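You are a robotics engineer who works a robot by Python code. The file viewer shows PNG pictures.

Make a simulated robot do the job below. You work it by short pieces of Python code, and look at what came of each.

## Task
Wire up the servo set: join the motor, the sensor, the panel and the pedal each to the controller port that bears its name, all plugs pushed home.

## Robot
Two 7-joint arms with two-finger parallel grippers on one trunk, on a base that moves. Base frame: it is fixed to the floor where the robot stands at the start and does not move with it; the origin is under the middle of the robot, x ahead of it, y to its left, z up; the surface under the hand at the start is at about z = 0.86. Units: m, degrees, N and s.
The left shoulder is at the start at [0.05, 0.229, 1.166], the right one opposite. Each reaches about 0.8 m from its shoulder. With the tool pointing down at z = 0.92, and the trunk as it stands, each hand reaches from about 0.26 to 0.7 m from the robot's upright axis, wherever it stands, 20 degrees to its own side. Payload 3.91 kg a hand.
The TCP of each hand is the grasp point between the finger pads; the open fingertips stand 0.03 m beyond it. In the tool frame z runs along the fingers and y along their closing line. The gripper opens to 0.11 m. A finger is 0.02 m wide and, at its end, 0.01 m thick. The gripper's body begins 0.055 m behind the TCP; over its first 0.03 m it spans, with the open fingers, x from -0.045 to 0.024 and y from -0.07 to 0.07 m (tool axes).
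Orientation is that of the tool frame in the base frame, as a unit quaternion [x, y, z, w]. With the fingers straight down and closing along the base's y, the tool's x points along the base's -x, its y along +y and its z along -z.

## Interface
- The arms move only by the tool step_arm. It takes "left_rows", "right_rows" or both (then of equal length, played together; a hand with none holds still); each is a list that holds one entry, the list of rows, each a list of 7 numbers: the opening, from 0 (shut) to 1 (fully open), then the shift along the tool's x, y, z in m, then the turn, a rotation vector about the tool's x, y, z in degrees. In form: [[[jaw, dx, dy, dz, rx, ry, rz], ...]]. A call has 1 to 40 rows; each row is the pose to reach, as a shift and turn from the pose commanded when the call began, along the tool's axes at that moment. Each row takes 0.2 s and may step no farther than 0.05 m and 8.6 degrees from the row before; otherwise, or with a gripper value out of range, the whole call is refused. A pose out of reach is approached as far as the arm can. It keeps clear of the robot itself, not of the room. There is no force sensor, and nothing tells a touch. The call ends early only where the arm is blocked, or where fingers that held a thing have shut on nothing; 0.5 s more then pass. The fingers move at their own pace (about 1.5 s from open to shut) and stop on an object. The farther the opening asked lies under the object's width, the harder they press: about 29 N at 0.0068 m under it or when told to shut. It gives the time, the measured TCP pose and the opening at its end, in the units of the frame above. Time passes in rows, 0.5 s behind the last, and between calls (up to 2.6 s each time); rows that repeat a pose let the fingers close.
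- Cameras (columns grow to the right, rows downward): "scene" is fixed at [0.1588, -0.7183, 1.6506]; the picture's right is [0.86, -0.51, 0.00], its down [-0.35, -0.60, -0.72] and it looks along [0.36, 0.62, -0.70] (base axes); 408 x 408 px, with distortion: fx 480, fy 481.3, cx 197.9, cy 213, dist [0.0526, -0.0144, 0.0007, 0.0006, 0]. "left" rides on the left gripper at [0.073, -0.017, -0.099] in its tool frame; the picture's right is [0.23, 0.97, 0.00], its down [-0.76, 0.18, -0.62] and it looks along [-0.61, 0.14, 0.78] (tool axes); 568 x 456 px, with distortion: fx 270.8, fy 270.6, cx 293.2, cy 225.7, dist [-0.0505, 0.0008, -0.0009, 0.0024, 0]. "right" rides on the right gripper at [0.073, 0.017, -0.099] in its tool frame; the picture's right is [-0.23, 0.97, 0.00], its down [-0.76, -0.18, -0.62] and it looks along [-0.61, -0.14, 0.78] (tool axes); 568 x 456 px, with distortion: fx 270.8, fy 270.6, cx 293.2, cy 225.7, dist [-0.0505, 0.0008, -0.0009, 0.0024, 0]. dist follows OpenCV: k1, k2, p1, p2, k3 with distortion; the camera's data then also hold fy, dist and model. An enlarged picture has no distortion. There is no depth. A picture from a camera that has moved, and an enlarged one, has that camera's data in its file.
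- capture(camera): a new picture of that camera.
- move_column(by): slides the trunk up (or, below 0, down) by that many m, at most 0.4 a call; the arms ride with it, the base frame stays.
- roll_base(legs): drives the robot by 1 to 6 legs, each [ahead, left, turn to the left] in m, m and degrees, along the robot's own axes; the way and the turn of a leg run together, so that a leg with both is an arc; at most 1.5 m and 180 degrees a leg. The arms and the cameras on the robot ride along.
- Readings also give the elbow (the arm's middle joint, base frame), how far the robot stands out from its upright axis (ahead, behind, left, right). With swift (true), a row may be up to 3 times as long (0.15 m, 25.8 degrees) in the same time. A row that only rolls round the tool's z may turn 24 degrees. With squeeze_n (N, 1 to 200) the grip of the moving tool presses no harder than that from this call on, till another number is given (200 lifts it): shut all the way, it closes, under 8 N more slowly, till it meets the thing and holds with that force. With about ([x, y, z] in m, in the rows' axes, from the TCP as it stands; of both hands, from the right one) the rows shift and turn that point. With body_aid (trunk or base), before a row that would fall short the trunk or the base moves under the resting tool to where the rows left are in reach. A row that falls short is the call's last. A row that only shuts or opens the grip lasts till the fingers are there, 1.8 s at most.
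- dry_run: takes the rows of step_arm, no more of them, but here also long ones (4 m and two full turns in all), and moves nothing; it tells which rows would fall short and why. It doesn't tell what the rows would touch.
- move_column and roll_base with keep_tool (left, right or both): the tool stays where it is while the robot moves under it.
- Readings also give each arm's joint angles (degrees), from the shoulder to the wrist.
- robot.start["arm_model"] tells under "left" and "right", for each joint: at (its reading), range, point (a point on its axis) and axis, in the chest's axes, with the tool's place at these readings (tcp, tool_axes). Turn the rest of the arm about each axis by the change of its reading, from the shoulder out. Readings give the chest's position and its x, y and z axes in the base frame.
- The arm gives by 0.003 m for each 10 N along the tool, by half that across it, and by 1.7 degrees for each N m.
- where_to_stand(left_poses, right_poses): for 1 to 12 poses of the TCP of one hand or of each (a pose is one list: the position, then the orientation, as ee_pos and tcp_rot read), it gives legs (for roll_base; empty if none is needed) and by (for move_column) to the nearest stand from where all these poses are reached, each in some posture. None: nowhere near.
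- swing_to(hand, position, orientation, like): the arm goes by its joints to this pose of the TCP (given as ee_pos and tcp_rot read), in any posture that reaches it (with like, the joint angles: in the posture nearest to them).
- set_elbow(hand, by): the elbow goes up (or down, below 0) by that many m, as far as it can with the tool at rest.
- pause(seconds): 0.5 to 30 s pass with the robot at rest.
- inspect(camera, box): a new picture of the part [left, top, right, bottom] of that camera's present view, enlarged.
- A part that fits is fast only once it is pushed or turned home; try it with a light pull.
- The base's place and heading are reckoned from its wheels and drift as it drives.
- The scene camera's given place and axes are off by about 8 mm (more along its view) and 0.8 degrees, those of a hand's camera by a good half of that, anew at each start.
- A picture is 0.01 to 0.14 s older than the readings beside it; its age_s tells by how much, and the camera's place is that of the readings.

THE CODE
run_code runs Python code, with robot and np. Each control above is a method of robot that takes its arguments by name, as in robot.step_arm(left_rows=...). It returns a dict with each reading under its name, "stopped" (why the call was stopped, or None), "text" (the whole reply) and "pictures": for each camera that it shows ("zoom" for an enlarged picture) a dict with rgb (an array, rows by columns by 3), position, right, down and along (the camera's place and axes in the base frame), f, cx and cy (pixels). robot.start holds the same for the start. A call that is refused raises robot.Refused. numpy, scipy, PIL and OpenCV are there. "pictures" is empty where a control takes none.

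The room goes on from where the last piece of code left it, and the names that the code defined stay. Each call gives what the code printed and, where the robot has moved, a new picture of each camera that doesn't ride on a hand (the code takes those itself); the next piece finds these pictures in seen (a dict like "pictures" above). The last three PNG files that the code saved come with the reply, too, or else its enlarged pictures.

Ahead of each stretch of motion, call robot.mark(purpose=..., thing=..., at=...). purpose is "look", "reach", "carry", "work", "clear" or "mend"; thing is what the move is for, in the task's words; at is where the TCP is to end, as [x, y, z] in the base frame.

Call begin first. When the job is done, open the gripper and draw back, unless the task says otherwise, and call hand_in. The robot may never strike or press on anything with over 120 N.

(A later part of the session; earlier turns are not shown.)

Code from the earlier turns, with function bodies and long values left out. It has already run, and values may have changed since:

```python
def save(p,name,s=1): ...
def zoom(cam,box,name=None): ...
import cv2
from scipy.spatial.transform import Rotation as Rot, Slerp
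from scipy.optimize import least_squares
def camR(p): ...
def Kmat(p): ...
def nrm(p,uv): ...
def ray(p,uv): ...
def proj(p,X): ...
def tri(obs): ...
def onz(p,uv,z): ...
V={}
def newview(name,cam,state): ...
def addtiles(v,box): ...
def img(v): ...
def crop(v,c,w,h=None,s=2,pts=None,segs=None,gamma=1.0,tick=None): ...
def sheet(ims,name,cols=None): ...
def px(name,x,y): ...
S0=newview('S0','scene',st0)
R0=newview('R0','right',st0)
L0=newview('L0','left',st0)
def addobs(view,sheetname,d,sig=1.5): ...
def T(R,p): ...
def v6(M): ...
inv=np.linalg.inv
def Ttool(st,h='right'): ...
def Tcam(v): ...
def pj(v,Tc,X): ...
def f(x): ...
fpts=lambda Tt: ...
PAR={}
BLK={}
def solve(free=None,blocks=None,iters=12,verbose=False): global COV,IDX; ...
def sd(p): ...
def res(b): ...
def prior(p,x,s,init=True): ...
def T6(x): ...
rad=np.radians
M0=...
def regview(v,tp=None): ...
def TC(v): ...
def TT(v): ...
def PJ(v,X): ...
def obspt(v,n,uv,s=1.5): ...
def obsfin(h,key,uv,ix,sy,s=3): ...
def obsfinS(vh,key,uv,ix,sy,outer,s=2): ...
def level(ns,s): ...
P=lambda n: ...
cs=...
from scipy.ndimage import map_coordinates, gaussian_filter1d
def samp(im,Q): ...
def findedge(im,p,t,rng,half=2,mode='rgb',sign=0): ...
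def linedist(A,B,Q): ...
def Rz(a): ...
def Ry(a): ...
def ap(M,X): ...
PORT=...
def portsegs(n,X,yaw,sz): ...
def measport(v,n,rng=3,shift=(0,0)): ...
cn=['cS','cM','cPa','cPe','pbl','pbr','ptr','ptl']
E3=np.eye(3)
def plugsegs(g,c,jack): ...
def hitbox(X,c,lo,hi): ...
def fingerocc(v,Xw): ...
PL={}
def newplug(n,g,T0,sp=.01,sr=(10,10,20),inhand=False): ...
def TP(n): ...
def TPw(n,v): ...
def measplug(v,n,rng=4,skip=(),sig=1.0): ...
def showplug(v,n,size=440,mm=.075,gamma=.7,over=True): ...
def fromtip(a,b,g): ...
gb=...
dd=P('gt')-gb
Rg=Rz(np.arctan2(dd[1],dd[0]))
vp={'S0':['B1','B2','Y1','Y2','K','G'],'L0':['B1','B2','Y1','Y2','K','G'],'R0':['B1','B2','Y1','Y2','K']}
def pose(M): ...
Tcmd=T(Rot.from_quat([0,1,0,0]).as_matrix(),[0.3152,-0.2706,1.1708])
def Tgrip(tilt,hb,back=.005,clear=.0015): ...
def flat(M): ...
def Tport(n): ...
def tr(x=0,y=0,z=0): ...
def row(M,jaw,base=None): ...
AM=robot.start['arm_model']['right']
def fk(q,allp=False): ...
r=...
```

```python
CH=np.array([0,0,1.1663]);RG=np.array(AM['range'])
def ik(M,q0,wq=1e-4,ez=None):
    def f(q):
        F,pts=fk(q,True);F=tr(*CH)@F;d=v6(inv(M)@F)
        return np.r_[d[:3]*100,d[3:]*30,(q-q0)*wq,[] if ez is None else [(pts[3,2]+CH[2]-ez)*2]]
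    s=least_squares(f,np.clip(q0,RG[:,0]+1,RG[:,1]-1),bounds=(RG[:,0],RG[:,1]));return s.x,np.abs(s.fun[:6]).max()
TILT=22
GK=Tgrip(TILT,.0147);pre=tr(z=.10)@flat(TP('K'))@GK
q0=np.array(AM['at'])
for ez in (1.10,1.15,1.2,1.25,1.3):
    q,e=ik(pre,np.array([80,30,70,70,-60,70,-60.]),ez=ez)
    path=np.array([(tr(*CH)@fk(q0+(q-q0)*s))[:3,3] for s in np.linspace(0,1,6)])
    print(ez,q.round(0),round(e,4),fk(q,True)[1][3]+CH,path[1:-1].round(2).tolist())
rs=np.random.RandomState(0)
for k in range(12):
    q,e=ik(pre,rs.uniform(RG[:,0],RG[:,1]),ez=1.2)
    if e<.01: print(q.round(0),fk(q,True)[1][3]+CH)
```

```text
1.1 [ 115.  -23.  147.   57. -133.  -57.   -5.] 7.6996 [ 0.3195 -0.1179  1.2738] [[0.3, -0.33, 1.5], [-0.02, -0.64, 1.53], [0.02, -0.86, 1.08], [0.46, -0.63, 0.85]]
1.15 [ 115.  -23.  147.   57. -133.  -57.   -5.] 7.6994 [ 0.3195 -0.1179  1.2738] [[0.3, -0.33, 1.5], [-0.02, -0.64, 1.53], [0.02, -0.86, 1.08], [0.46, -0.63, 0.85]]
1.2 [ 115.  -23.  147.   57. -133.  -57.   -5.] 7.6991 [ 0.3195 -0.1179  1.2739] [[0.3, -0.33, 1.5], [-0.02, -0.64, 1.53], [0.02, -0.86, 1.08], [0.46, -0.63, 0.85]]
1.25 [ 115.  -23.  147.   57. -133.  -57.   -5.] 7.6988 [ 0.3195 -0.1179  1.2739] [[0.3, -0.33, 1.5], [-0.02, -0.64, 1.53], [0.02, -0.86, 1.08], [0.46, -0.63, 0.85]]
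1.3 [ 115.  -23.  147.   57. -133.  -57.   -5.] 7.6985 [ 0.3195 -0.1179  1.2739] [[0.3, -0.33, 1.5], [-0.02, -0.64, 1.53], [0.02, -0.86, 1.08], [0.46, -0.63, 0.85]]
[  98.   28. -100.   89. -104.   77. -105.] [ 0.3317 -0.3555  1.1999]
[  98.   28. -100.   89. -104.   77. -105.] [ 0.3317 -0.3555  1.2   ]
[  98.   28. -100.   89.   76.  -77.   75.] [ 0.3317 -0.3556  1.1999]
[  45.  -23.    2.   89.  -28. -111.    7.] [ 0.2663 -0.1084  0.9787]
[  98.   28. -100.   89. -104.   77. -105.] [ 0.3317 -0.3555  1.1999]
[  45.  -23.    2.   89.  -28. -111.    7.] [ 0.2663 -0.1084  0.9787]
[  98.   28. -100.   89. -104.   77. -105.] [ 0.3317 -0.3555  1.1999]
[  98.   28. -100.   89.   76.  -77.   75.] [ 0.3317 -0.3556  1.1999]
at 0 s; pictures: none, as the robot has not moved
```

```python
qa=np.array([98,28,-100,89,-104,77,-105.]);qb=np.array([98,28,-100,89,76,-77,75.])
for q in (qa,qb):
    print(np.array([np.r_[(tr(*CH)@fk(q0+(q-q0)*s))[:3,3],fk(q0+(q-q0)*s)[:3,2]] for s in np.linspace(0,1,9)]).round(2))
for tilt in (22,12):
  G=Tgrip(tilt,.014);print('tilt',tilt)
  for nm,M in [('K',flat(TP('K'))@G),('cM',Tport('cM')@G),('G',flat(TP('G'))@G),('cS',Tport('cS')@G),('B2',flat(TP('B2'))@G),('dPa',Tport('dPa')@G),('B1',flat(TP('B1'))@G),('Y2',flat(TP('Y2'))@G),('dPe',Tport('dPe')@G)]:
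    out=[]
    for ez in (1.05,1.15,1.28):
        q,e=ik(M,qa,ez=ez);out.append((q.round(0).astype(int).tolist(),round(float(e),2)))
    print(nm,*out)
```

```text
[[ 0.32 -0.27  1.17 -0.    0.   -1.  ]
 [ 0.34 -0.34  1.16  0.13  0.15 -0.98]
 [ 0.36 -0.38  1.13  0.21  0.28 -0.94]
 [ 0.39 -0.39  1.08  0.23  0.38 -0.89]
 [ 0.43 -0.35  1.03  0.21  0.45 -0.87]
 [ 0.47 -0.29  1.    0.16  0.44 -0.88]
 [ 0.51 -0.22  0.98  0.14  0.35 -0.93]
 [ 0.54 -0.16  0.98  0.2   0.17 -0.96]
 [ 0.57 -0.12  1.    0.37 -0.07 -0.93]]
[[ 0.32 -0.27  1.17 -0.    0.   -1.  ]
 [ 0.35 -0.25  1.2   0.21  0.59 -0.77]
 [ 0.41 -0.28  1.26  0.48  0.84 -0.26]
 [ 0.48 -0.33  1.28  0.69  0.7   0.17]
 [ 0.56 -0.35  1.25  0.86  0.44  0.26]
 [ 0.62 -0.31  1.17  0.95  0.31  0.03]
 [ 0.65 -0.22  1.09  0.88  0.32 -0.35]
 [ 0.62 -0.14  1.03  0.65  0.25 -0.72]
 [ 0.57 -0.12  1.    0.37 -0.07 -0.93]]
tilt 22
K ([65, 25, -71, 86, -133, 87, -114], 0.0) ([88, 26, -104, 86, -113, 69, -102], 0.0) ([114, 8, -147, 86, -82, 38, -96], 0.0)
cM ([65, 13, -49, 58, -145, 87, -138], 0.0) ([87, 19, -97, 58, -106, 69, -124], 0.0) ([108, 6, -147, 58, -59, 44, -128], 0.0)
G ([66, 18, -70, 75, -134, 84, -122], 0.0) ([88, 19, -105, 75, -109, 65, -110], 0.0) ([110, 3, -147, 75, -73, 37, -109], 0.0)
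cS ([65, -1, -38, 47, -159, 87, -142], 0.0) ([88, 8, -99, 47, -104, 68, -125], 0.0) ([104, -2, -147, 47, -54, 48, -129], 0.0)
B2 ([113, 33, -147, 113, -113, 20, -172], 9.55) ([113, 33, -147, 113, -113, 20, -172], 9.55) ([113, 33, -147, 113, -113, 20, -172], 9.55)
dPa ([58, 41, -45, 72, -131, 84, -151], 0.0) ([86, 48, -95, 72, -104, 64, -140], 0.0) ([113, 36, -147, 72, -70, 40, -142], 0.0)
B1 ([115, 36, -147, 123, -116, 25, -172], 7.52) ([115, 36, -147, 123, -116, 25, -172], 7.52) ([115, 36, -147, 123, -116, 25, -172], 7.52)
Y2 ([31, 64, -31, 97, -123, 76, -148], 0.0) ([83, 74, -99, 97, -109, 58, -138], 0.0) ([119, 65, -147, 97, -99, 42, -133], 0.0)
dPe ([53, 48, -38, 67, -128, 79, -161], 0.0) ([86, 57, -98, 67, -98, 59, -152], 0.0) ([111, 47, -147, 67, -67, 40, -155], 0.0)
tilt 12
K ([65, 21, -66, 76, -126, 91, -121], 0.0) ([88, 24, -102, 76, -100, 72, -113], 0.0) ([112, 7, -147, 76, -60, 43, -119], 0.0)
cM ([66, 0, -23, 42, -164, 94, -154], 0.0) ([87, 12, -96, 42, -95, 75, -138], 0.0) ([102, 3, -147, 42, -43, 58, -145], 0.0)
G ([66, 12, -63, 64, -130, 90, -131], 0.0) ([88, 15, -104, 64, -96, 69, -122], 0.0) ([107, 1, -147, 64, -52, 46, -130], 0.0)
cS ([75, -9, -25, 22, -164, 86, -151], 0.01) ([88, -3, -102, 22, -87, 74, -143], 0.0) ([95, -7, -147, 23, -40, 66, -147], 0.01)
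B2 ([115, 27, -147, 113, -108, 29, -172], 8.92) ([115, 27, -147, 113, -108, 29, -172], 8.92) ([115, 27, -147, 113, -108, 29, -172], 8.92)
dPa ([61, 32, -36, 59, -136, 94, -160], 0.0) ([86, 42, -93, 59, -95, 73, -150], 0.0) ([110, 31, -147, 59, -53, 52, -157], 0.0)
B1 ([117, 30, -147, 123, -110, 32, -172], 6.7) ([117, 30, -147, 124, -110, 32, -172], 6.7) ([117, 30, -147, 124, -110, 32, -172], 6.7)
Y2 ([41, 60, -36, 88, -119, 87, -153], 0.0) ([84, 68, -98, 88, -99, 67, -146], 0.0) ([118, 59, -147, 88, -80, 49, -146], 0.0)
dPe ([58, 39, -29, 53, -136, 91, -171], 0.0) ([86, 49, -98, 53, -89, 69, -162], 0.0) ([106, 40, -147, 53, -51, 53, -168], 0.0)
at 0 s; pictures: none, as the robot has not moved
```

```python
G=Tgrip(22,.014);ok=True
for nm,M in [('B2',flat(TP('B2'))@G),('B1',flat(TP('B1'))@G),('cS',Tport('cS')@G),('dPe',Tport('dPe')@G)]:
    out=[]
    for ez in (1.05,1.15,1.25):
        q,e=ik(M,np.array([88,50,-100,89,76,-77,0.]),ez=ez);out.append((q.round(0).astype(int).tolist(),round(float(e),2)))
    print(nm,*out); ok&=out[1][1]<.01
LOG=[]
def note(r,quiet=False):
    global ST
    ST={k:v for k,v in r.items() if k!='pictures'};LOG.append((Tcmd.copy(),ST))
    d=v6(inv(Tcmd)@Ttool(ST))
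    print('t',ST['time'],'stopped',ST['stopped'],'w',ST['right_grip_width'],'err base mm',((Ttool(ST)[:3,3]-Tcmd[:3,3])*1000).round(1),'deg',np.degrees(d[3:]).round(2),'q',ST['right_joint angles'],'elbow',ST['right_elbow'],'chest',ST['chest position'])
if ok:
    pre=tr(z=.07)@flat(TP('K'))@tr(-.01)@GK
    ql,e=ik(pre,qb,ez=1.15);print(ql,e)
    robot.mark(purpose='reach',thing='motor plug',at=(flat(TP('K'))@GK)[:3,3].round(4).tolist())
    r=robot.swing_to(hand='right',position=pre[:3,3].tolist(),orientation=Rot.from_matrix(pre[:3,:3]).as_quat().tolist(),like=ql.tolist())
    Tcmd=pre.copy();note(r);print(r['text'])
```

```text
B2 ([58, 44, -61, 89, 85, -82, -53], 0.0) ([87, 46, -103, 89, 107, -61, -55], 0.0) ([112, 34, -144, 89, 141, -41, -72], 0.0)
B1 ([53, 52, -60, 107, 85, -80, -48], 0.0) ([87, 55, -104, 107, 100, -59, -49], 0.0) ([115, 43, -142, 107, 124, -39, -61], 0.0)
cS ([65, -1, -37, 47, 20, -87, 38], 0.0) ([88, 8, -99, 47, 76, -68, 55], 0.0) ([104, -2, -147, 47, 126, -48, 51], 0.0)
dPe ([53, 48, -38, 67, 52, -79, 19], 0.0) ([86, 57, -98, 67, 82, -59, 28], 0.0) ([111, 47, -147, 67, 113, -40, 25], 0.0)
[ 86.7158  28.8121 -90.1509  90.989   65.8625 -82.2692  75.0978] 3.2712019759628674e-07
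t 4.9 stopped None w 0.1098 err base mm [-0.1 -0.6  1.3] deg [ 0.04 -0.24 -0.01] q [83.8, 28.8, -86.8, 91.2, 63.2, -84.1, 74.3] elbow [0.3319, -0.3581, 1.1416] chest [-0.0002, 0.0004, 1.1696]
time: 4.9
left_ee_pos: [0.449, 0.0421, 1.268]
left_tcp_rot: [-0.001, 1.0, 0.0, 0.001]
left_grip_width: 0.1098
left_joint angles: [119.8, 12.3, -79.6, 68.4, -66.9, 114.8, -115.9]
left_elbow: [0.3126, 0.2767, 1.3265]
right_ee_pos: [0.558, -0.119, 0.9654]
right_tcp_rot: [0.095, 0.977, -0.019, 0.192]
right_grip_width: 0.1098
right_joint angles: [83.8, 28.8, -86.8, 91.2, 63.2, -84.1, 74.3]
right_elbow: [0.3319, -0.3581, 1.1416]
trunk travel left (down, up): [-0.386, 0.117]
robot x, y, heading: [0.0015, -0.0021, -0.3]
stands out: [0.59, 0.295, 0.344, 0.423]
chest position: [-0.0002, 0.0004, 1.1696]
chest axes: [[1.0, 0.0, 0.0], [0.0, 1.0, 0.0], [0.0, 0.0, 1.0]]
at 5 s; pictures: scene
```

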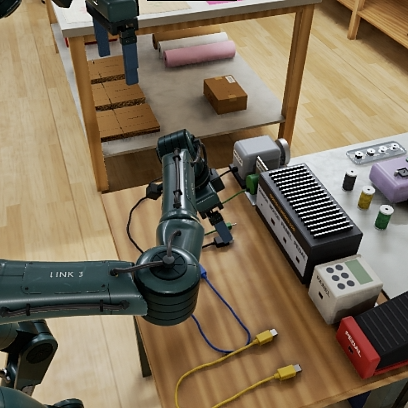

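```python
R1=newview('R1','right',ST); addtiles(R1,[100,60,470,300]); regview(R1); print(R1['d'])
sheet([crop(R1,(1850,1200),2300,1500,.6,pts=PJ(R1,[P(n) for n in cn+['gt','Ka','Kb']]),gamma=.8)],'a.png')
```

```text
[ 0.0014  0.0013 -0.0012 -0.0008 -0.0025  0.0013]
at 5 s; pictures: a.png
```

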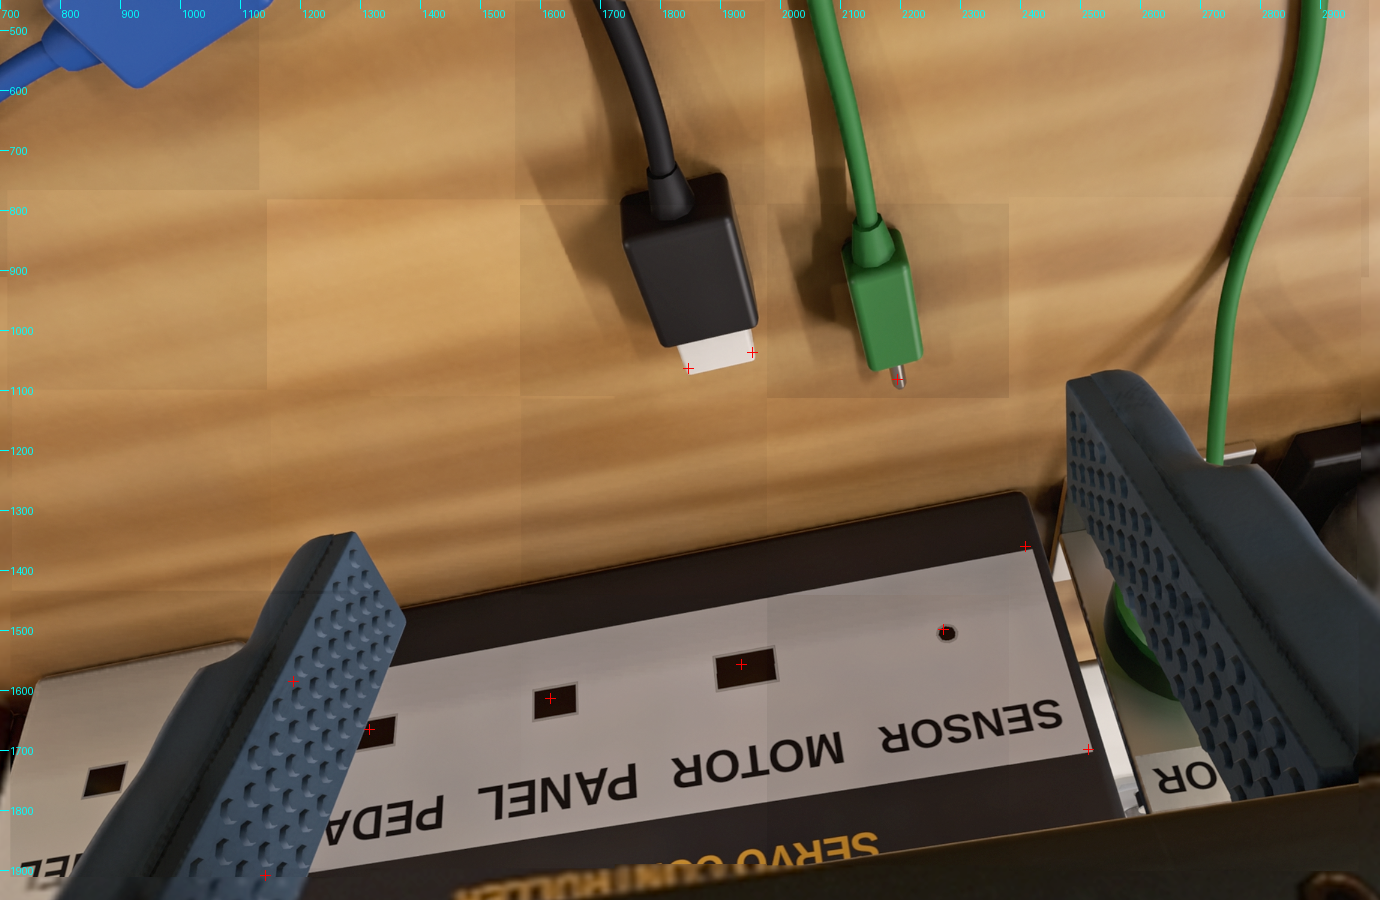

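```python
LM={}
def gray(v):
    k='g'+v['name']+str(len(v['tiles']))
    if k not in _gc:
        if len(_gc)>6: _gc.pop(next(iter(_gc)))
        _gc[k]=np.ascontiguousarray(img(v)[...,1])
    return _gc[k]
_gc={}
def onplane(v,uv,Tf):
    Tc=inv(Tf)@TC(v);d=Tc[:3,:3]@nrm(v,uv);o=Tc[:3,3];return ap(Tf,o-d*o[0]/d[0])
def rect(v,X,R_,hw,hh,s):
    nu,nv=int(round(hw/s)),int(round(hh/s));uu,vv=np.meshgrid(np.arange(-nu,nu+1)*s,np.arange(-nv,nv+1)*s)
    Q=PJ(v,X+uu.reshape(-1,1)*R_[:,1]+vv.reshape(-1,1)*R_[:,2]).reshape(uu.shape+(2,)).astype(np.float32)
    return cv2.remap(gray(v),Q[...,0],Q[...,1],cv2.INTER_LINEAR).astype(np.float32)
def newlm(v,n,uv,port):
    LM[n]=dict(v=v,uv=np.array(uv,float),port=port);PAR['p_'+n]=onplane(v,uv,Tport(port));obspt(v,n,uv,.6)
    BLK['lmplane:'+n]=(['p_'+n,'p_'+port,PORT[port][0]],lambda X,X0,y:np.array([(X-X0)@Rz(y[0])[:,0]/.0004]),False)
def measlm(v,rng=.003,only=None,thr=.9,verbose=False):
    got=[]
    for n,d in LM.items():
        if d['v'] is v or (only and d['port'] not in only): continue
        Tf=Tport(d['port']).copy();Tf[:3,3]=P(n);R_=Tf[:3,:3];s=.00012;h=d.get('h',.0065)
        q=PJ(v,P(n))[0]
        if ap(inv(TC(v)),P(n))[2]<.03 or not intiles(v,q): continue
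        A=rect(d['v'],onplane(d['v'],d['uv'],Tf),R_,h,h,s);B=rect(v,P(n),R_,h+rng,h+rng,s)
        A=cv2.GaussianBlur(A,(0,0),2.5);B=cv2.GaussianBlur(B,(0,0),2.0)
        C=cv2.matchTemplate(B,A,cv2.TM_CCOEFF_NORMED);i,j=np.unravel_index(C.argmax(),C.shape)
        BLK.pop(f"pt:{v['name']}:{n}",None)
        if verbose: print(n,round(float(C.max()),3))
        if C.max()<thr or i in(0,C.shape[0]-1) or j in (0,C.shape[1]-1): continue
        g_=np.array([C[i,j+1]-C[i,j-1],C[i+1,j]-C[i-1,j]])/2;xy=(C[i+1,j+1]+C[i-1,j-1]-C[i+1,j-1]-C[i-1,j+1])/4
        dd=-np.linalg.solve([[C[i,j+1]+C[i,j-1]-2*C[i,j],xy],[xy,C[i+1,j]+C[i-1,j]-2*C[i,j]]],g_)
        o=(np.array([j,i])+np.clip(dd,-1,1)-(np.array(C.shape[::-1])-1)/2)*s
        obspt(v,n,PJ(v,P(n)+o[0]*R_[:,1]+o[1]*R_[:,2])[0],.6);got.append(n)
    return got
def intiles(v,q):
    x=(np.array(q)-[v['cx'],v['cy']])/v['f']
    return any(0<x[0]*p['f']+p['cx']<p['rgb'].shape[1] and 0<x[1]*p['f']+p['cy']<p['rgb'].shape[0] for p in v['tiles'])
for i,q in enumerate([(1035,717),(972,727),(908,737),(815,750),(757,761),(700,770),(610,783),(555,793),(503,800),(420,814),(372,821),(1033,549),(1092,752)]): newlm(R1,'c%d'%i,px('a.png',*q),'cM')
newlm(R1,'c13',px('a.png',850,848),'cM');LM['c13']['h']=.005;LM['c11']['h']=LM['c12']['h']=.0025
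for n in ['cS','cM','cPa']: measport(R1,n,5,shift=(8,5))
solve(free=['t_R1'])
prior('ztab',[.862],[.01])
def ontable(n): BLK['tab:'+n]=(['q_'+n,PL[n]['g'],'ztab'],lambda q,g,z:(lambda M:np.array([(ap(M,[-.015,0,-g[2]/2])[2]-z[0])/.0003,M[2,0]/rad(1),M[2,1]/rad(1.5)]))(PL[n]['T0']@T6(q)),True)
for n in PL: ontable(n)
BLK.pop('level:B1a',None)
for b in list(BLK):
    if b.startswith('pt:') and b.split(':')[2] in ('B1a','B1b','B2a','B2b','Y1a','Y1b','Y2a','Y2b','Ka','Kb','gt'): BLK.pop(b)
obspt(R1,'ptl',px('a.png',1092,752));obspt(R1,'pbl',px('a.png',1033,549))
BLK['BY']=(['g_B','g_Y'],lambda a,b:(a-b)/.00003,False)
for rng in (14,8,5):
    for n in 'KG': measplug(R1,n,rng,sig=1.5)
    solve(free=['q_K','q_G','g_K','g_G'],iters=4)
for it in range(2):
    for n in ['cS','cM','cPa','dPa']: measport(R1,n,4)
    for v in (S0,R0,L0):
        g_=measlm(v)
        if it: print(v['name'],g_)
    for n in 'KG': measplug(R1,n,4,sig=1.5)
    print(solve(iters=5))
def report(pl=None):
    for n in (pl or PL): print(n,pose(TP(n)))
    for p in PAR:
        if p[:2] in('g_','sz','m_','fi','zt'): print(p,(PAR[p]*1000).round(2))
    for y in ('yaw_c','yaw_a','yaw_e'): print(y,np.degrees(PAR[y]),np.degrees(sd(y)))
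    for n in PORT: print(n,P(n))
report();print([(p,PAR[p]) for p in PAR if p[:2]=='t_'])
def worst(th=1.3):
    for b in BLK:
        r=res(b)
        if len(r) and np.sqrt((r**2).mean())>th: print(b,len(r),np.sqrt((r**2).mean()).round(2))
worst()
sheet([showplug(R1,'K',600),showplug(R1,'G',600)],'a.png')
```

```text
288.2103825214952
S0 ['c0', 'c1', 'c2', 'c3', 'c4', 'c5', 'c6', 'c7', 'c8', 'c9', 'c10', 'c11', 'c12']
R0 ['c5', 'c6', 'c7', 'c8', 'c9', 'c10', 'c11']
L0 ['c0', 'c1', 'c7', 'c8', 'c9', 'c10', 'c11', 'c12']
273.4442631234566
B1 [ 423.89 -152.26  869.83   95.52    0.43   -2.31]
B2 [ 498.48 -155.07  870.24   91.41    0.54   -0.77]
Y1 [ 534.47 -366.19  870.29   -3.22    1.66    0.32]
Y2 [ 527.13 -442.5   870.46  -11.78   -0.26    0.33]
K [ 597.03 -125.88  870.8   -10.86   -0.1    -0.26]
G [627.21 -92.41 870.05  -6.62  -0.32  -0.98]
m_right [ 2.73 -4.64 -2.15 -2.56  0.79  6.77]
m_left [ 0.55 -0.32 -8.47 -2.35  1.83  2.07]
m_scene [ 6.93 -2.63  5.52  9.15  3.49 -2.18]
fing [  5.86 -14.04  29.37  55.63  63.66   0.4 ]
sz_S [4.67 4.53]
sz_M [17.04  9.9 ]
sz_cPa [12.91  8.93]
sz_cPe [12.94  8.97]
sz_dPa [13.    8.95]
sz_dPe [13.18  8.52]
g_B [29.33 15.57 14.03  1.5  12.58 11.68  7.96  1.46  1.3 ]
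g_Y [29.32 15.59 14.04  1.49 12.57 11.68  7.95  1.47  1.3 ]
g_K [29.47 21.62 14.52  1.66 13.16 15.69  8.37  1.39  1.34]
g_G [29.42 12.78 12.58  1.66 13.98  3.48  3.5   1.5   1.3 ]
ztab [863.45]
yaw_c [-11.5886] [0.0991]
yaw_a [-11.0616] [0.4624]
yaw_e [-14.2296] [0.561]
cS [ 0.7022 -0.1032  0.9083]
cM [ 0.6906 -0.1596  0.9083]
cPa [ 0.6791 -0.2159  0.9083]
cPe [ 0.6675 -0.2723  0.9083]
dPa [ 0.6489 -0.3627  0.9084]
dPe [ 0.6276 -0.4695  0.891 ]
[('t_R0', array([-0.0007,  0.0002, -0.0001, -0.0014, -0.0004, -0.0001])), ('t_L0', array([ 0.0005, -0.0001, -0.0003,  0.0002, -0.    , -0.0002])), ('t_R1', array([ 0.0004, -0.0001,  0.0003,  0.0009,  0.    ,  0.001 ]))]
pt:S0:pbl 2 2.52
pt:L0:pbl 2 1.66
fin:right1 2 2.01
plug:L0:G 23 2.02
port:R0:dPe 16 1.4
tab:B1 3 1.36
at 5 s; pictures: a.png
```

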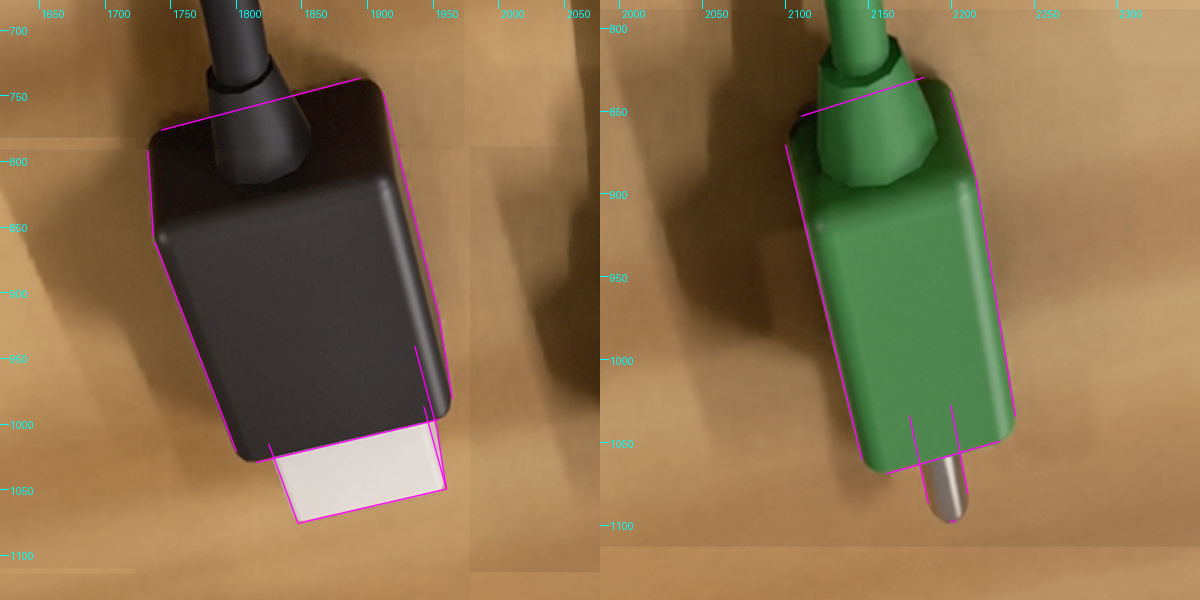

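```python
from math import comb
JAW=1.0
def sstep(x): x=np.clip(x,0,1);return x*x*(3-2*x)
def curve(Ta,Tb,ctrl=(),n=8,ja=None,jb=None,rot=(0,1),jw=(0,1),ease=True):
    ja=JAW if ja is None else ja; jb=ja if jb is None else jb
    C=np.array([Ta[:3,3]]+[np.array(c,float) for c in ctrl]+[Tb[:3,3]]);k=len(C)-1
    u=np.linspace(0,1,400);Bz=sum(comb(k,i)*(u**i*(1-u)**(k-i))[:,None]*C[i] for i in range(k+1))
    s=np.r_[0,np.cumsum(np.linalg.norm(np.diff(Bz,axis=0),axis=1)+1e-12)];s/=s[-1]
    rv=Rot.from_matrix(Tb[:3,:3]@Ta[:3,:3].T).as_rotvec();out=[]
    for i in range(1,n+1):
        t=i/n;e=sstep(t) if ease else t
        p=[np.interp(e,s,Bz[:,a]) for a in range(3)]
        R_=Rot.from_rotvec(rv*sstep((t-rot[0])/(rot[1]-rot[0]))).as_matrix()@Ta[:3,:3]
        out.append((T(R_,p),ja+(jb-ja)*np.clip((t-jw[0])/(jw[1]-jw[0]),0,1)))
    return out
def play(seq,dry=True,**kw):
    global Tcmd,JAW
    rows=[row(M,j) for M,j in seq]
    if dry:
        d=robot.dry_run(right_rows=[rows])
        if 'would fall short' in d['text'] and 'row ' in d['text']: print(d['text']);raise RuntimeError('short')
    r=robot.step_arm(right_rows=[rows],**kw)
    Tcmd=seq[-1][0].copy();JAW=seq[-1][1];note(r)
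    if r['stopped']: print(r['text']);raise RuntimeError('stopped')
    return r
def mark(p,th,M): robot.mark(purpose=p,thing=th,at=M[:3,3].round(4).tolist())
def handview(name,box=(170,130,420,300)):
    v=newview(name,'right',ST);addtiles(v,box);regview(v);v['cmd']=Tcmd.copy();return v
R1['cmd']=Tcmd.copy();print('est-cmd',(TT(R1)[:3,3]-Tcmd[:3,3])*1000)
GK=Tgrip(TILT,.0146,back=.005,clear=.002);Tg=flat(TP('K'))@GK
mark('reach','motor plug',Tg)
r=play(curve(Tcmd,Tg,[Tg[:3,3]+[0,0,.04]],n=10,jb=.032/.11,jw=(0,.5)))
R2=handview('R2')
sheet([crop(R2,(1900,1400),1500,1100,.9,pts=np.r_[PJ(R2,[P(n) for n in cn])],gamma=.8)],'a.png')
```

```text
est-cmd [-1.1077  0.1608  1.1435]
t 7.2 stopped None w 0.0317 err base mm [-0.7 -0.6  0.7] deg [ 0.25 -0.14  0.19] q [77.0, 27.0, -89.1, 85.6, 57.5, -77.3, 73.6] elbow [0.3303, -0.3504, 1.1038] chest [-0.0002, 0.0004, 1.1696]
at 7 s; pictures: scene, a.png
```

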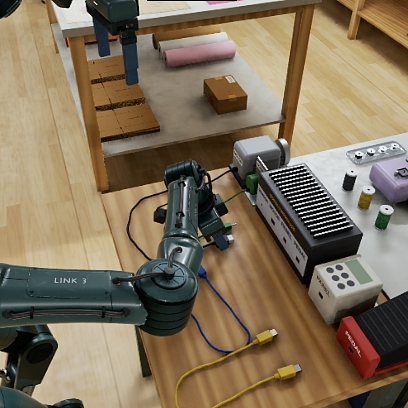

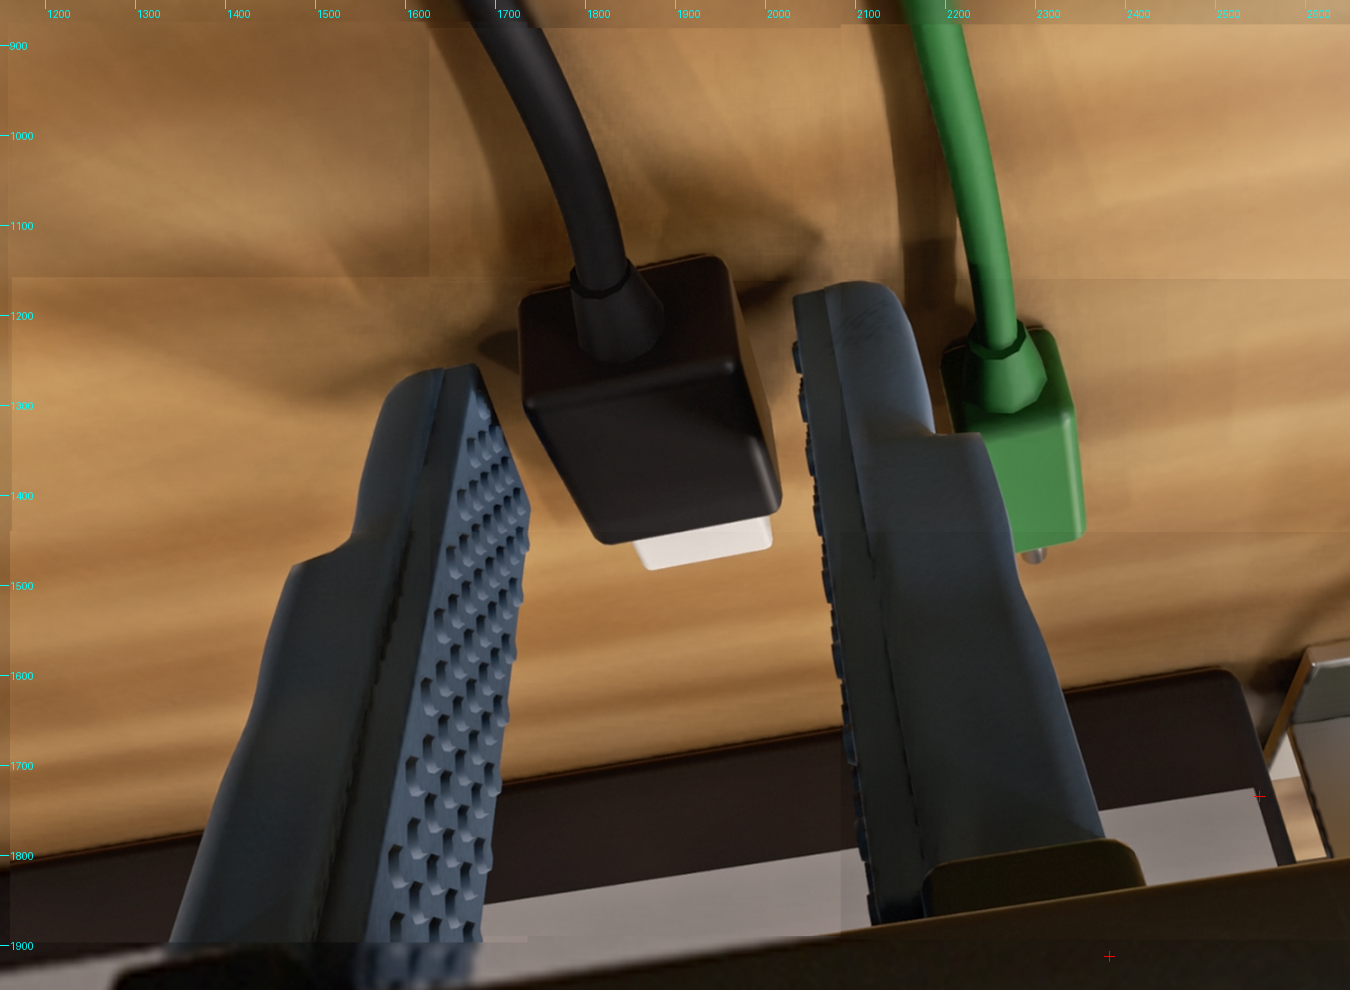

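```python
prior('fing',[.01,-.01,.03,.0557,.063,.002],[.005,.005,.003,.0007,.002,.002],init=False)
def obsfin2(v,key,uv,ix,sy,s=3):
    w=v['state']['right_grip_width']/2
    BLK['fin:'+v['name']+key]=(['m_right','fing'],lambda m,F:(pj(v,M0['right']@T6(m),[F[ix],sy*(w+F[3]-.0549),F[2]])[0]-uv)/s,True)
obsfin2(R2,'0',px('a.png',792,295),0,1);obsfin2(R2,'1',px('a.png',476,362),0,-1);obsfin2(R2,'2',px('a.png',531,506),1,-1)
BLK.pop('fin:right1')
LINES={'pb':('pbl','pbr'),'pt':('ptl','ptr'),'pl':('pbl','ptl'),'pr':('pbr','ptr')}
def bodyocc(v,q): return v['cam']=='right' and q[1]>1985-(q[0]-1400)*.147-12
def plugocc(v,X):
    for n in v.get('occ',[]):
        Ti=inv(TPw(n,v));g=PAR[PL[n]['g']]
        if hitbox(ap(Ti,X),ap(Ti,TC(v)[:3,3]),[-.06,-g[1]/2-.001,-g[2]/2-.001],[g[4],g[1]/2+.001,g[2]/2+.001]): return True
    return False
def measlines(v,rng=4,keys=None):
    for k in (keys or LINES):
        a,b=LINES[k];A,B=P(a),P(b);Q=[]
        pa,pb=PJ(v,[A,B]);t=(pb-pa)/np.linalg.norm(pb-pa)
        for u in np.linspace(.03,.97,int(np.linalg.norm(B-A)/.008)):
            X=A+u*(B-A);q=PJ(v,X)[0]
            if not intiles(v,q) or bodyocc(v,q) or fingerocc(v,X) or plugocc(v,X): continue
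            q=findedge(img(v),q,t,rng,half=5)
            if q is not None: Q.append(q)
        BLK.pop(f"line:{v['name']}:{k}",None)
        if len(Q)<2: continue
        def fn(m,t,A,B,Q=np.array(Q)):
            p=pj(v,v['Tf'](m,t),np.array([A,B]));return linedist(p[:1],p[1:],Q)/.8
        BLK[f"line:{v['name']}:{k}"]=(v['pp']+['p_'+a,'p_'+b],fn,True)
def fingerocc(v,Xw):
    st=v['state'];out=False
    for h in ('right','left'):
        Ti=inv(TT(v) if v['cam']==h else Ttool(st,h));X=ap(Ti,Xw);c=ap(Ti,TC(v)[:3,3]);w=st[h+'_grip_width']/2;F=PAR['fing'];mg=.0008 if v['cam']==h else .002
        for s in (1,-1):
            for th,zt,mx in ((.012,F[2]+mg,mg),(.018,.012,.002)):
                y=sorted([s*(w-mg/2),s*(w+th)]);out|=hitbox(X,c,[F[1]-mx,y[0],-.06],[F[0]+mx,y[1],zt])
        out|=hitbox(X,c,[-.035,-.07,-.1],[.018,.07,-.057])
    return out
prior('bias',np.zeros(6),[.001]*3+[rad(.3)]*3)
def cmdprior(v,sp=.0005,sr=.15):
    Tc=v['cmd'];BLK['cmd:'+v['name']]=([v['pp'][1],'bias'],lambda t,b:(v6(inv(Tc)@v['Tt']@T6(t))-b)/np.r_[[sp]*3,[rad(sr)]*3],True)
cmdprior(R1);cmdprior(R2)
for b in ['pt:S0:pbl','pt:L0:pbl']: BLK.pop(b)
for v in (S0,R0,L0,R1): measlines(v)
for rng in (14,8,5):
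    for n in 'KG': measplug(R2,n,rng,sig=2)
    measlines(R2,rng)
    solve(free=['t_R2'],iters=4)
for it in range(2):
    for n in 'KG': measplug(R2,n,4,sig=2)
    for v in (S0,R0,L0,R1,R2): measlines(v,3)
    print(solve(iters=5))
report('KG');worst();print('bias',PAR['bias'])
def fingers_in(v,n):
    F=PAR['fing'];w=v['state']['right_grip_width']/2
    return (ap(inv(TPw(n,v))@TT(v),[[F[0],w,F[2]],[F[0],-w,F[2]],[F[1],w,F[2]],[F[1],-w,F[2]]])*1000).round(1)
print(fingers_in(R2,'K'));print('est-cmd',(TT(R2)[:3,3]-Tcmd[:3,3])*1000)
sheet([showplug(R2,'K',600,gamma=.55),showplug(R2,'G',600)],'a.png')
```

```text
284.7947213213116
284.69672788363295
K [ 597.37 -126.15  870.26  -10.9    -0.06   -0.13]
G [627.69 -92.68 869.48  -6.68  -0.3   -0.87]
m_right [ 2.82 -4.4  -2.11 -2.65  0.5   7.97]
m_left [ 0.56 -0.15 -8.39 -2.01  1.56  2.65]
m_scene [ 6.71 -2.34  4.83  9.12  4.13 -1.37]
fing [  5.49 -14.01  29.57  55.71  63.63   0.2 ]
sz_S [4.67 4.54]
sz_M [17.06  9.91]
sz_cPa [12.92  8.94]
sz_cPe [12.95  8.99]
sz_dPa [13.01  8.96]
sz_dPe [13.2   8.53]
g_B [29.36 15.59 14.04  1.51 12.59 11.7   7.96  1.46  1.3 ]
g_Y [29.36 15.6  14.05  1.49 12.58 11.7   7.96  1.47  1.3 ]
g_K [29.42 21.63 14.62  1.63 13.22 15.68  8.39  1.38  1.34]
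g_G [29.54 12.8  12.58  1.66 13.99  3.48  3.5   1.5   1.3 ]
ztab [862.9]
yaw_c [-11.6517] [0.096]
yaw_a [-11.1155] [0.462]
yaw_e [-14.301] [0.5594]
cS [ 0.7027 -0.1035  0.9077]
cM [ 0.6911 -0.16    0.9077]
cPa [ 0.6795 -0.2164  0.9078]
cPe [ 0.6678 -0.2728  0.9078]
dPa [ 0.6492 -0.3633  0.9078]
dPe [ 0.6277 -0.4701  0.8905]
fin:left1 2 1.51
plug:L0:G 23 2.03
port:R0:dPe 16 1.42
bias [ 0.0005 -0.0001 -0.0009  0.0023 -0.0036  0.0022]
[[-24.   15.8  -3.8]
 [-24.1 -15.9  -3.8]
 [ -5.9  15.8   3.5]
 [ -6.1 -15.9   3.5]]
est-cmd [-0.7659  0.0236  0.9329]
at 7 s; pictures: a.png
```

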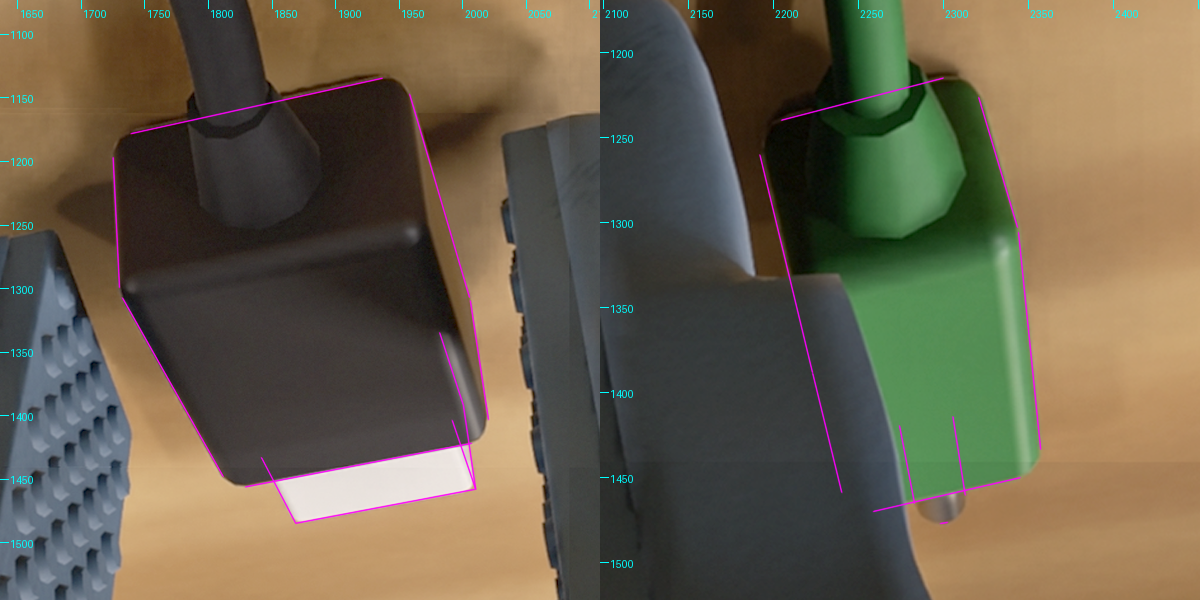

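```python
Tg=tr(z=-.002)@Tcmd
r=play([(Tg,JAW-.04),(Tg,0)])
R3=handview('R3');cmdprior(R3)
sheet([crop(R3,(1900,1400),1500,1100,.9,gamma=.8)],'a.png')
```

```text
t 8.2 stopped None w 0.021 err base mm [-0.1 -0.3 -0.4] deg [ 0.24 -0.25  0.2 ] q [78.0, 27.0, -90.6, 85.5, 58.3, -76.4, 74.1] elbow [0.3293, -0.3528, 1.11] chest [0.0006, -0.0003, 1.1675]
at 8 s; pictures: scene, a.png
```

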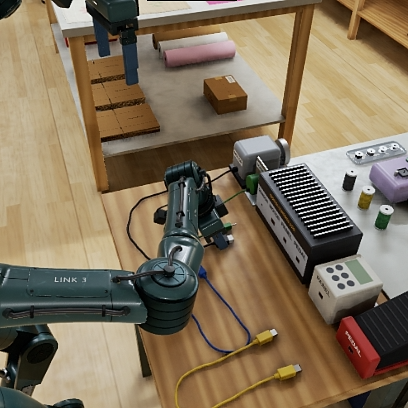

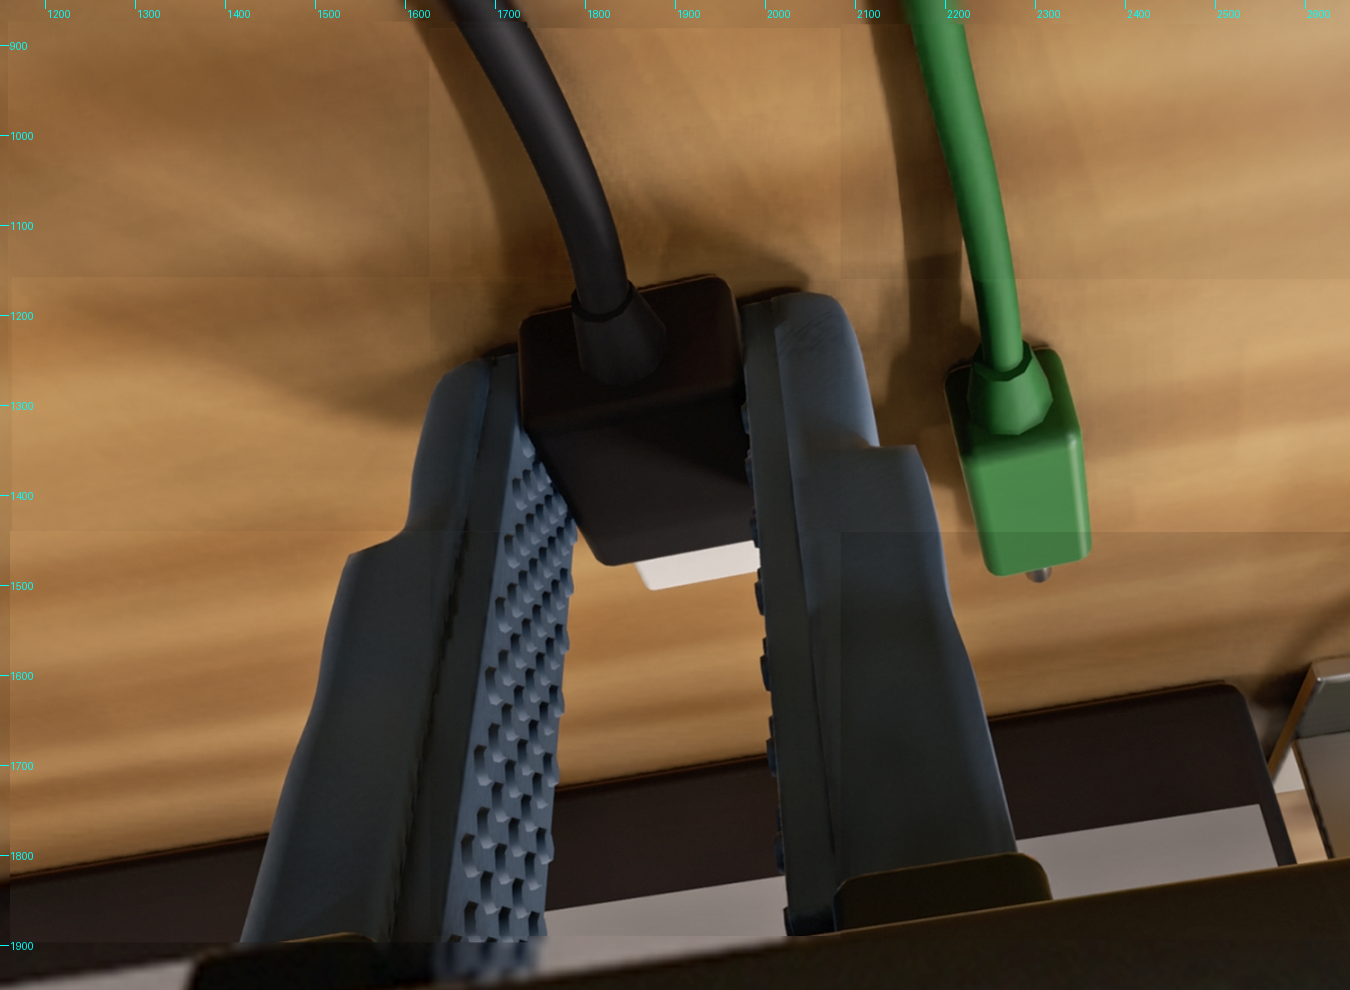

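```python
def inhand(v,n,prev,others=()):
    g=PL[prev]['g'][2:]
    for rng in (12,6):
        for o in others: measplug(v,o,rng,sig=2)
        measlines(v,rng); solve(free=[v['pp'][1]],iters=4)
    M=inv(TT(v))@TP(prev);t_=np.arctan2(M[2,0],-M[0,0])
    Rr=np.array([[-np.cos(t_),0,-np.sin(t_)],[0,1,0],[np.sin(t_),0,-np.cos(t_)]])
    newplug(n,g,T(Rr,M[:3,3]*[1,0,1]),sp=[.003,.0004,.003],sr=(.5,4,.5),inhand=True)
    def fn(t,q,qp,g,z):
        M=v['Tt']@T6(t)@PL[n]['T0']@T6(q);d=v6(inv(PL[prev]['T0']@T6(qp))@M)
        return np.array([(ap(M,[-.015,0,-g[2]/2])[2]-z[0])/.0003,M[2,0]/rad(1),d[0]/.0004])
    BLK['grab:'+n]=([v['pp'][1],'q_'+n,'q_'+prev,PL[n]['g'],'ztab'],fn,True)
    for rng in (12,6,4):
        measplug(v,n,rng,sig=2);solve(free=[v['pp'][1],'q_'+n],iters=4)
    print('in hand',pose(TP(n)),'world',pose(TPw(n,v)),res('grab:'+n));print(fingers_in(v,n))
inhand(R3,'Kh','K',['G'])
im1=showplug(R3,'Kh',600,gamma=.55)
def cmdfor(Tplug,n): return Tplug@inv(TP(n))@inv(T6(PAR['bias']))
Tpre=cmdfor(Tport('cM')@tr(-.022),'Kh');print(pose(Tpre),pose(Tcmd))
assert abs(res('grab:Kh')).max()<3
mark('carry','motor plug',cmdfor(Tport('cM'),'Kh'))
ax=Tport('cM')[:3,0]
r=play(curve(Tcmd,Tpre,[Tcmd[:3,3]+[0,0,.035],Tpre[:3,3]-ax*.03],n=9))
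R4=handview('R4',(100,150,470,310));cmdprior(R4);R4['occ']=['Kh']
sheet([crop(R4,(1900,1500),2100,1100,.7,gamma=.8,pts=PJ(R4,[P(n) for n in cn]))],'a.png')
sheet([im1,showplug(R4,'Kh',600,gamma=.55)],'b.png')
```

```text
in hand [-19.     0.17  32.3  179.62 -21.57 179.98] world [ 597.09 -126.04  870.4   -10.82   -0.64   -0.24] [ 0.0947  0.6403 -0.7366]
[[-23.7  10.5  -6.4]
 [-23.8 -10.5  -6.5]
 [ -5.6  10.4   0.7]
 [ -5.7 -10.6   0.7]]
[ 641.41 -149.62  930.09  168.07   21.36  179.74] [ 568.54 -120.42  892.92  169.14   22.    180.  ]
t 10.4 stopped None w 0.021 err base mm [ 1.   0.4 -0.6] deg [ 0.05 -0.19 -0.2 ] q [81.3, 22.0, -86.0, 65.3, 64.3, -75.1, 57.6] elbow [0.3423, -0.327, 1.1231] chest [0.0006, -0.0003, 1.1675]
at 10 s; pictures: scene, a.png, b.png
```

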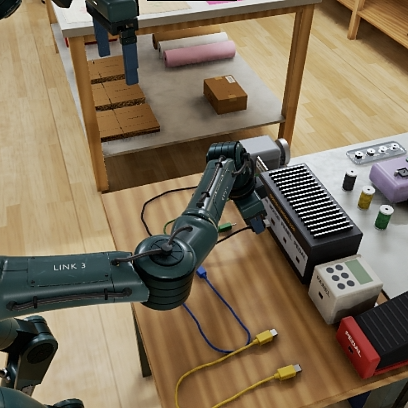

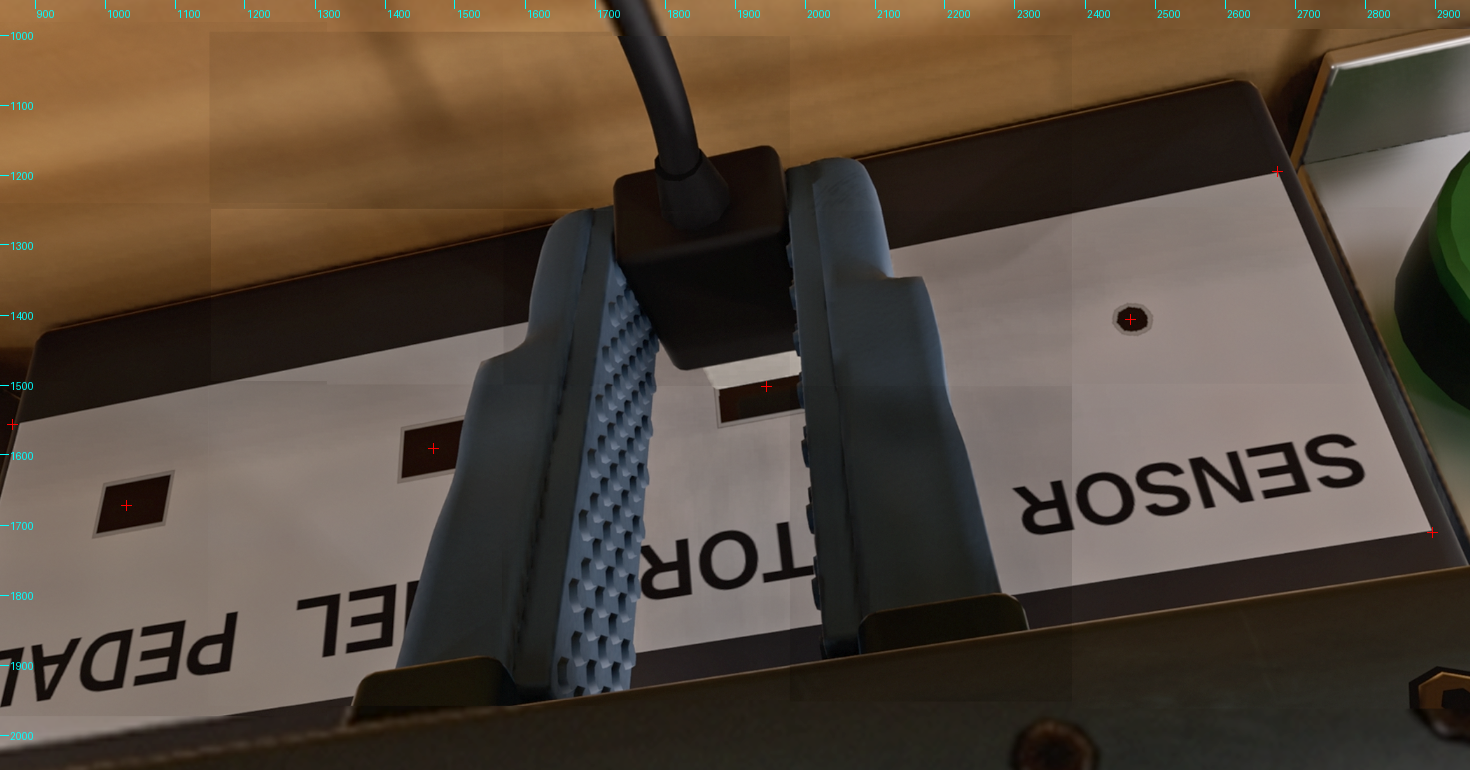

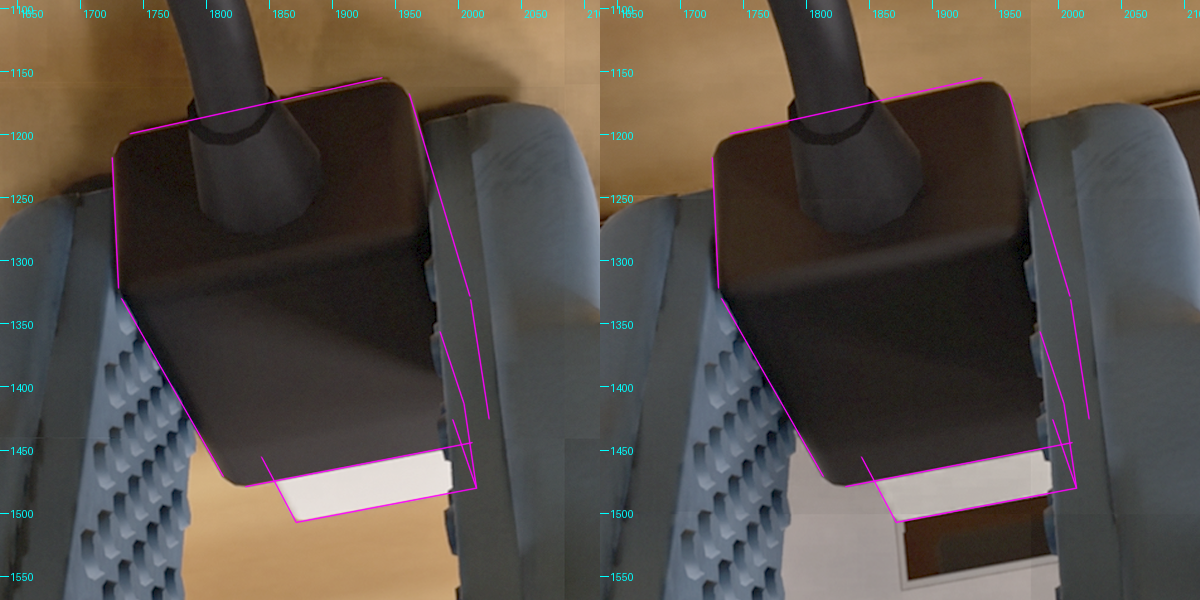

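```python
def measport(v,n,rng=3,shift=(0,0)):
    ps=['p_'+n]+list(PORT[n]); A,B=portsegs(n,*[PAR[p] for p in ps]); a,b=PJ(v,A)+shift,PJ(v,B)+shift; c=a.mean(0); ids=[];Q=[]
    for i in range(len(a)):
        Ln=np.linalg.norm(b[i]-a[i]);t=(b[i]-a[i])/Ln; sg=np.sign(np.dot([-t[1],t[0]],(a[i]+b[i])/2-c))
        for u in ([.5] if n=='cS' else np.linspace(.17,.83,5)):
            X=A[i]+u*(B[i]-A[i]);q=a[i]+u*(b[i]-a[i])
            if not intiles(v,q) or bodyocc(v,q) or fingerocc(v,X) or plugocc(v,X): continue
            q=findedge(img(v),q,t,rng,half=int(np.clip(Ln/14,1,6)),sign=sg)
            if q is not None and q[0]>3: ids.append(i);Q.append(q)
    BLK.pop(f"port:{v['name']}:{n}",None)
    if not ids: return
    ids=np.array(ids,int);Q=np.array(Q).reshape(-1,2)
    def fn(m,t,X,yaw,sz):
        Tc=v['Tf'](m,t);A,B=portsegs(n,X,yaw,sz);return linedist(pj(v,Tc,A)[ids],pj(v,Tc,B)[ids],Q)/.7
    BLK[f"port:{v['name']}:{n}"]=(v['pp']+ps,fn,True)
def register(v,ports,only=None,lines=True):
    g_=measlm(v,only=only);solve(free=[v['pp'][1]],iters=6)
    for rng in (6,3):
        for n in ports: measport(v,n,rng)
        if lines: measlines(v,rng)
        solve(free=[v['pp'][1]],iters=4)
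    return g_
def rel(v,n,port):
    M=inv(Tport(port))@TPw(n,v);tip=ap(M,[PAR[PL[n]['g']][4],0,0]);print(v['name'],'shoulder in port',pose(M),'tip',(tip*1000).round(2));return M
def sceneview(name,hv,X,half=33):
    v=newview(name,'scene',ST);regview(v);v['hv']=hv
    c=proj(dict(v['raw'],**dict(zip(['right','down','along','position'],TC(v)[:3].T))),X)[0];addtiles(v,[c[0]-half,c[1]-half,c[0]+half-.01,c[1]+half-.01]);return v
print(register(R4,['cS','cM','cPa','cPe']));measplug(R4,'Kh',4,sig=2)
print(solve(iters=4));worst();rel(R4,'Kh','cM');print('bias',PAR['bias'],'est-cmd',(TT(R4)[:3,3]-Tcmd[:3,3])*1000)
S4=sceneview('S4',R4,P('cM'))
sheet([showplug(S4,'Kh',600,over=False),showplug(S4,'Kh',600)],'a.png')
```

```text
['c0', 'c1', 'c2', 'c5', 'c8', 'c9', 'c10', 'c11', 'c12']
320.43892600435896
fin:left1 2 1.52
plug:L0:G 23 2.04
port:R0:dPe 16 1.42
R4 shoulder in port [-21.97   0.49   0.18   0.36   0.16   0.07] tip [-8.71  0.57  0.14]
bias [ 0.0004  0.0001 -0.0007  0.0023 -0.0036  0.0018] est-cmd [-0.6255  0.5495  0.8312]
at 10 s; pictures: a.png
```

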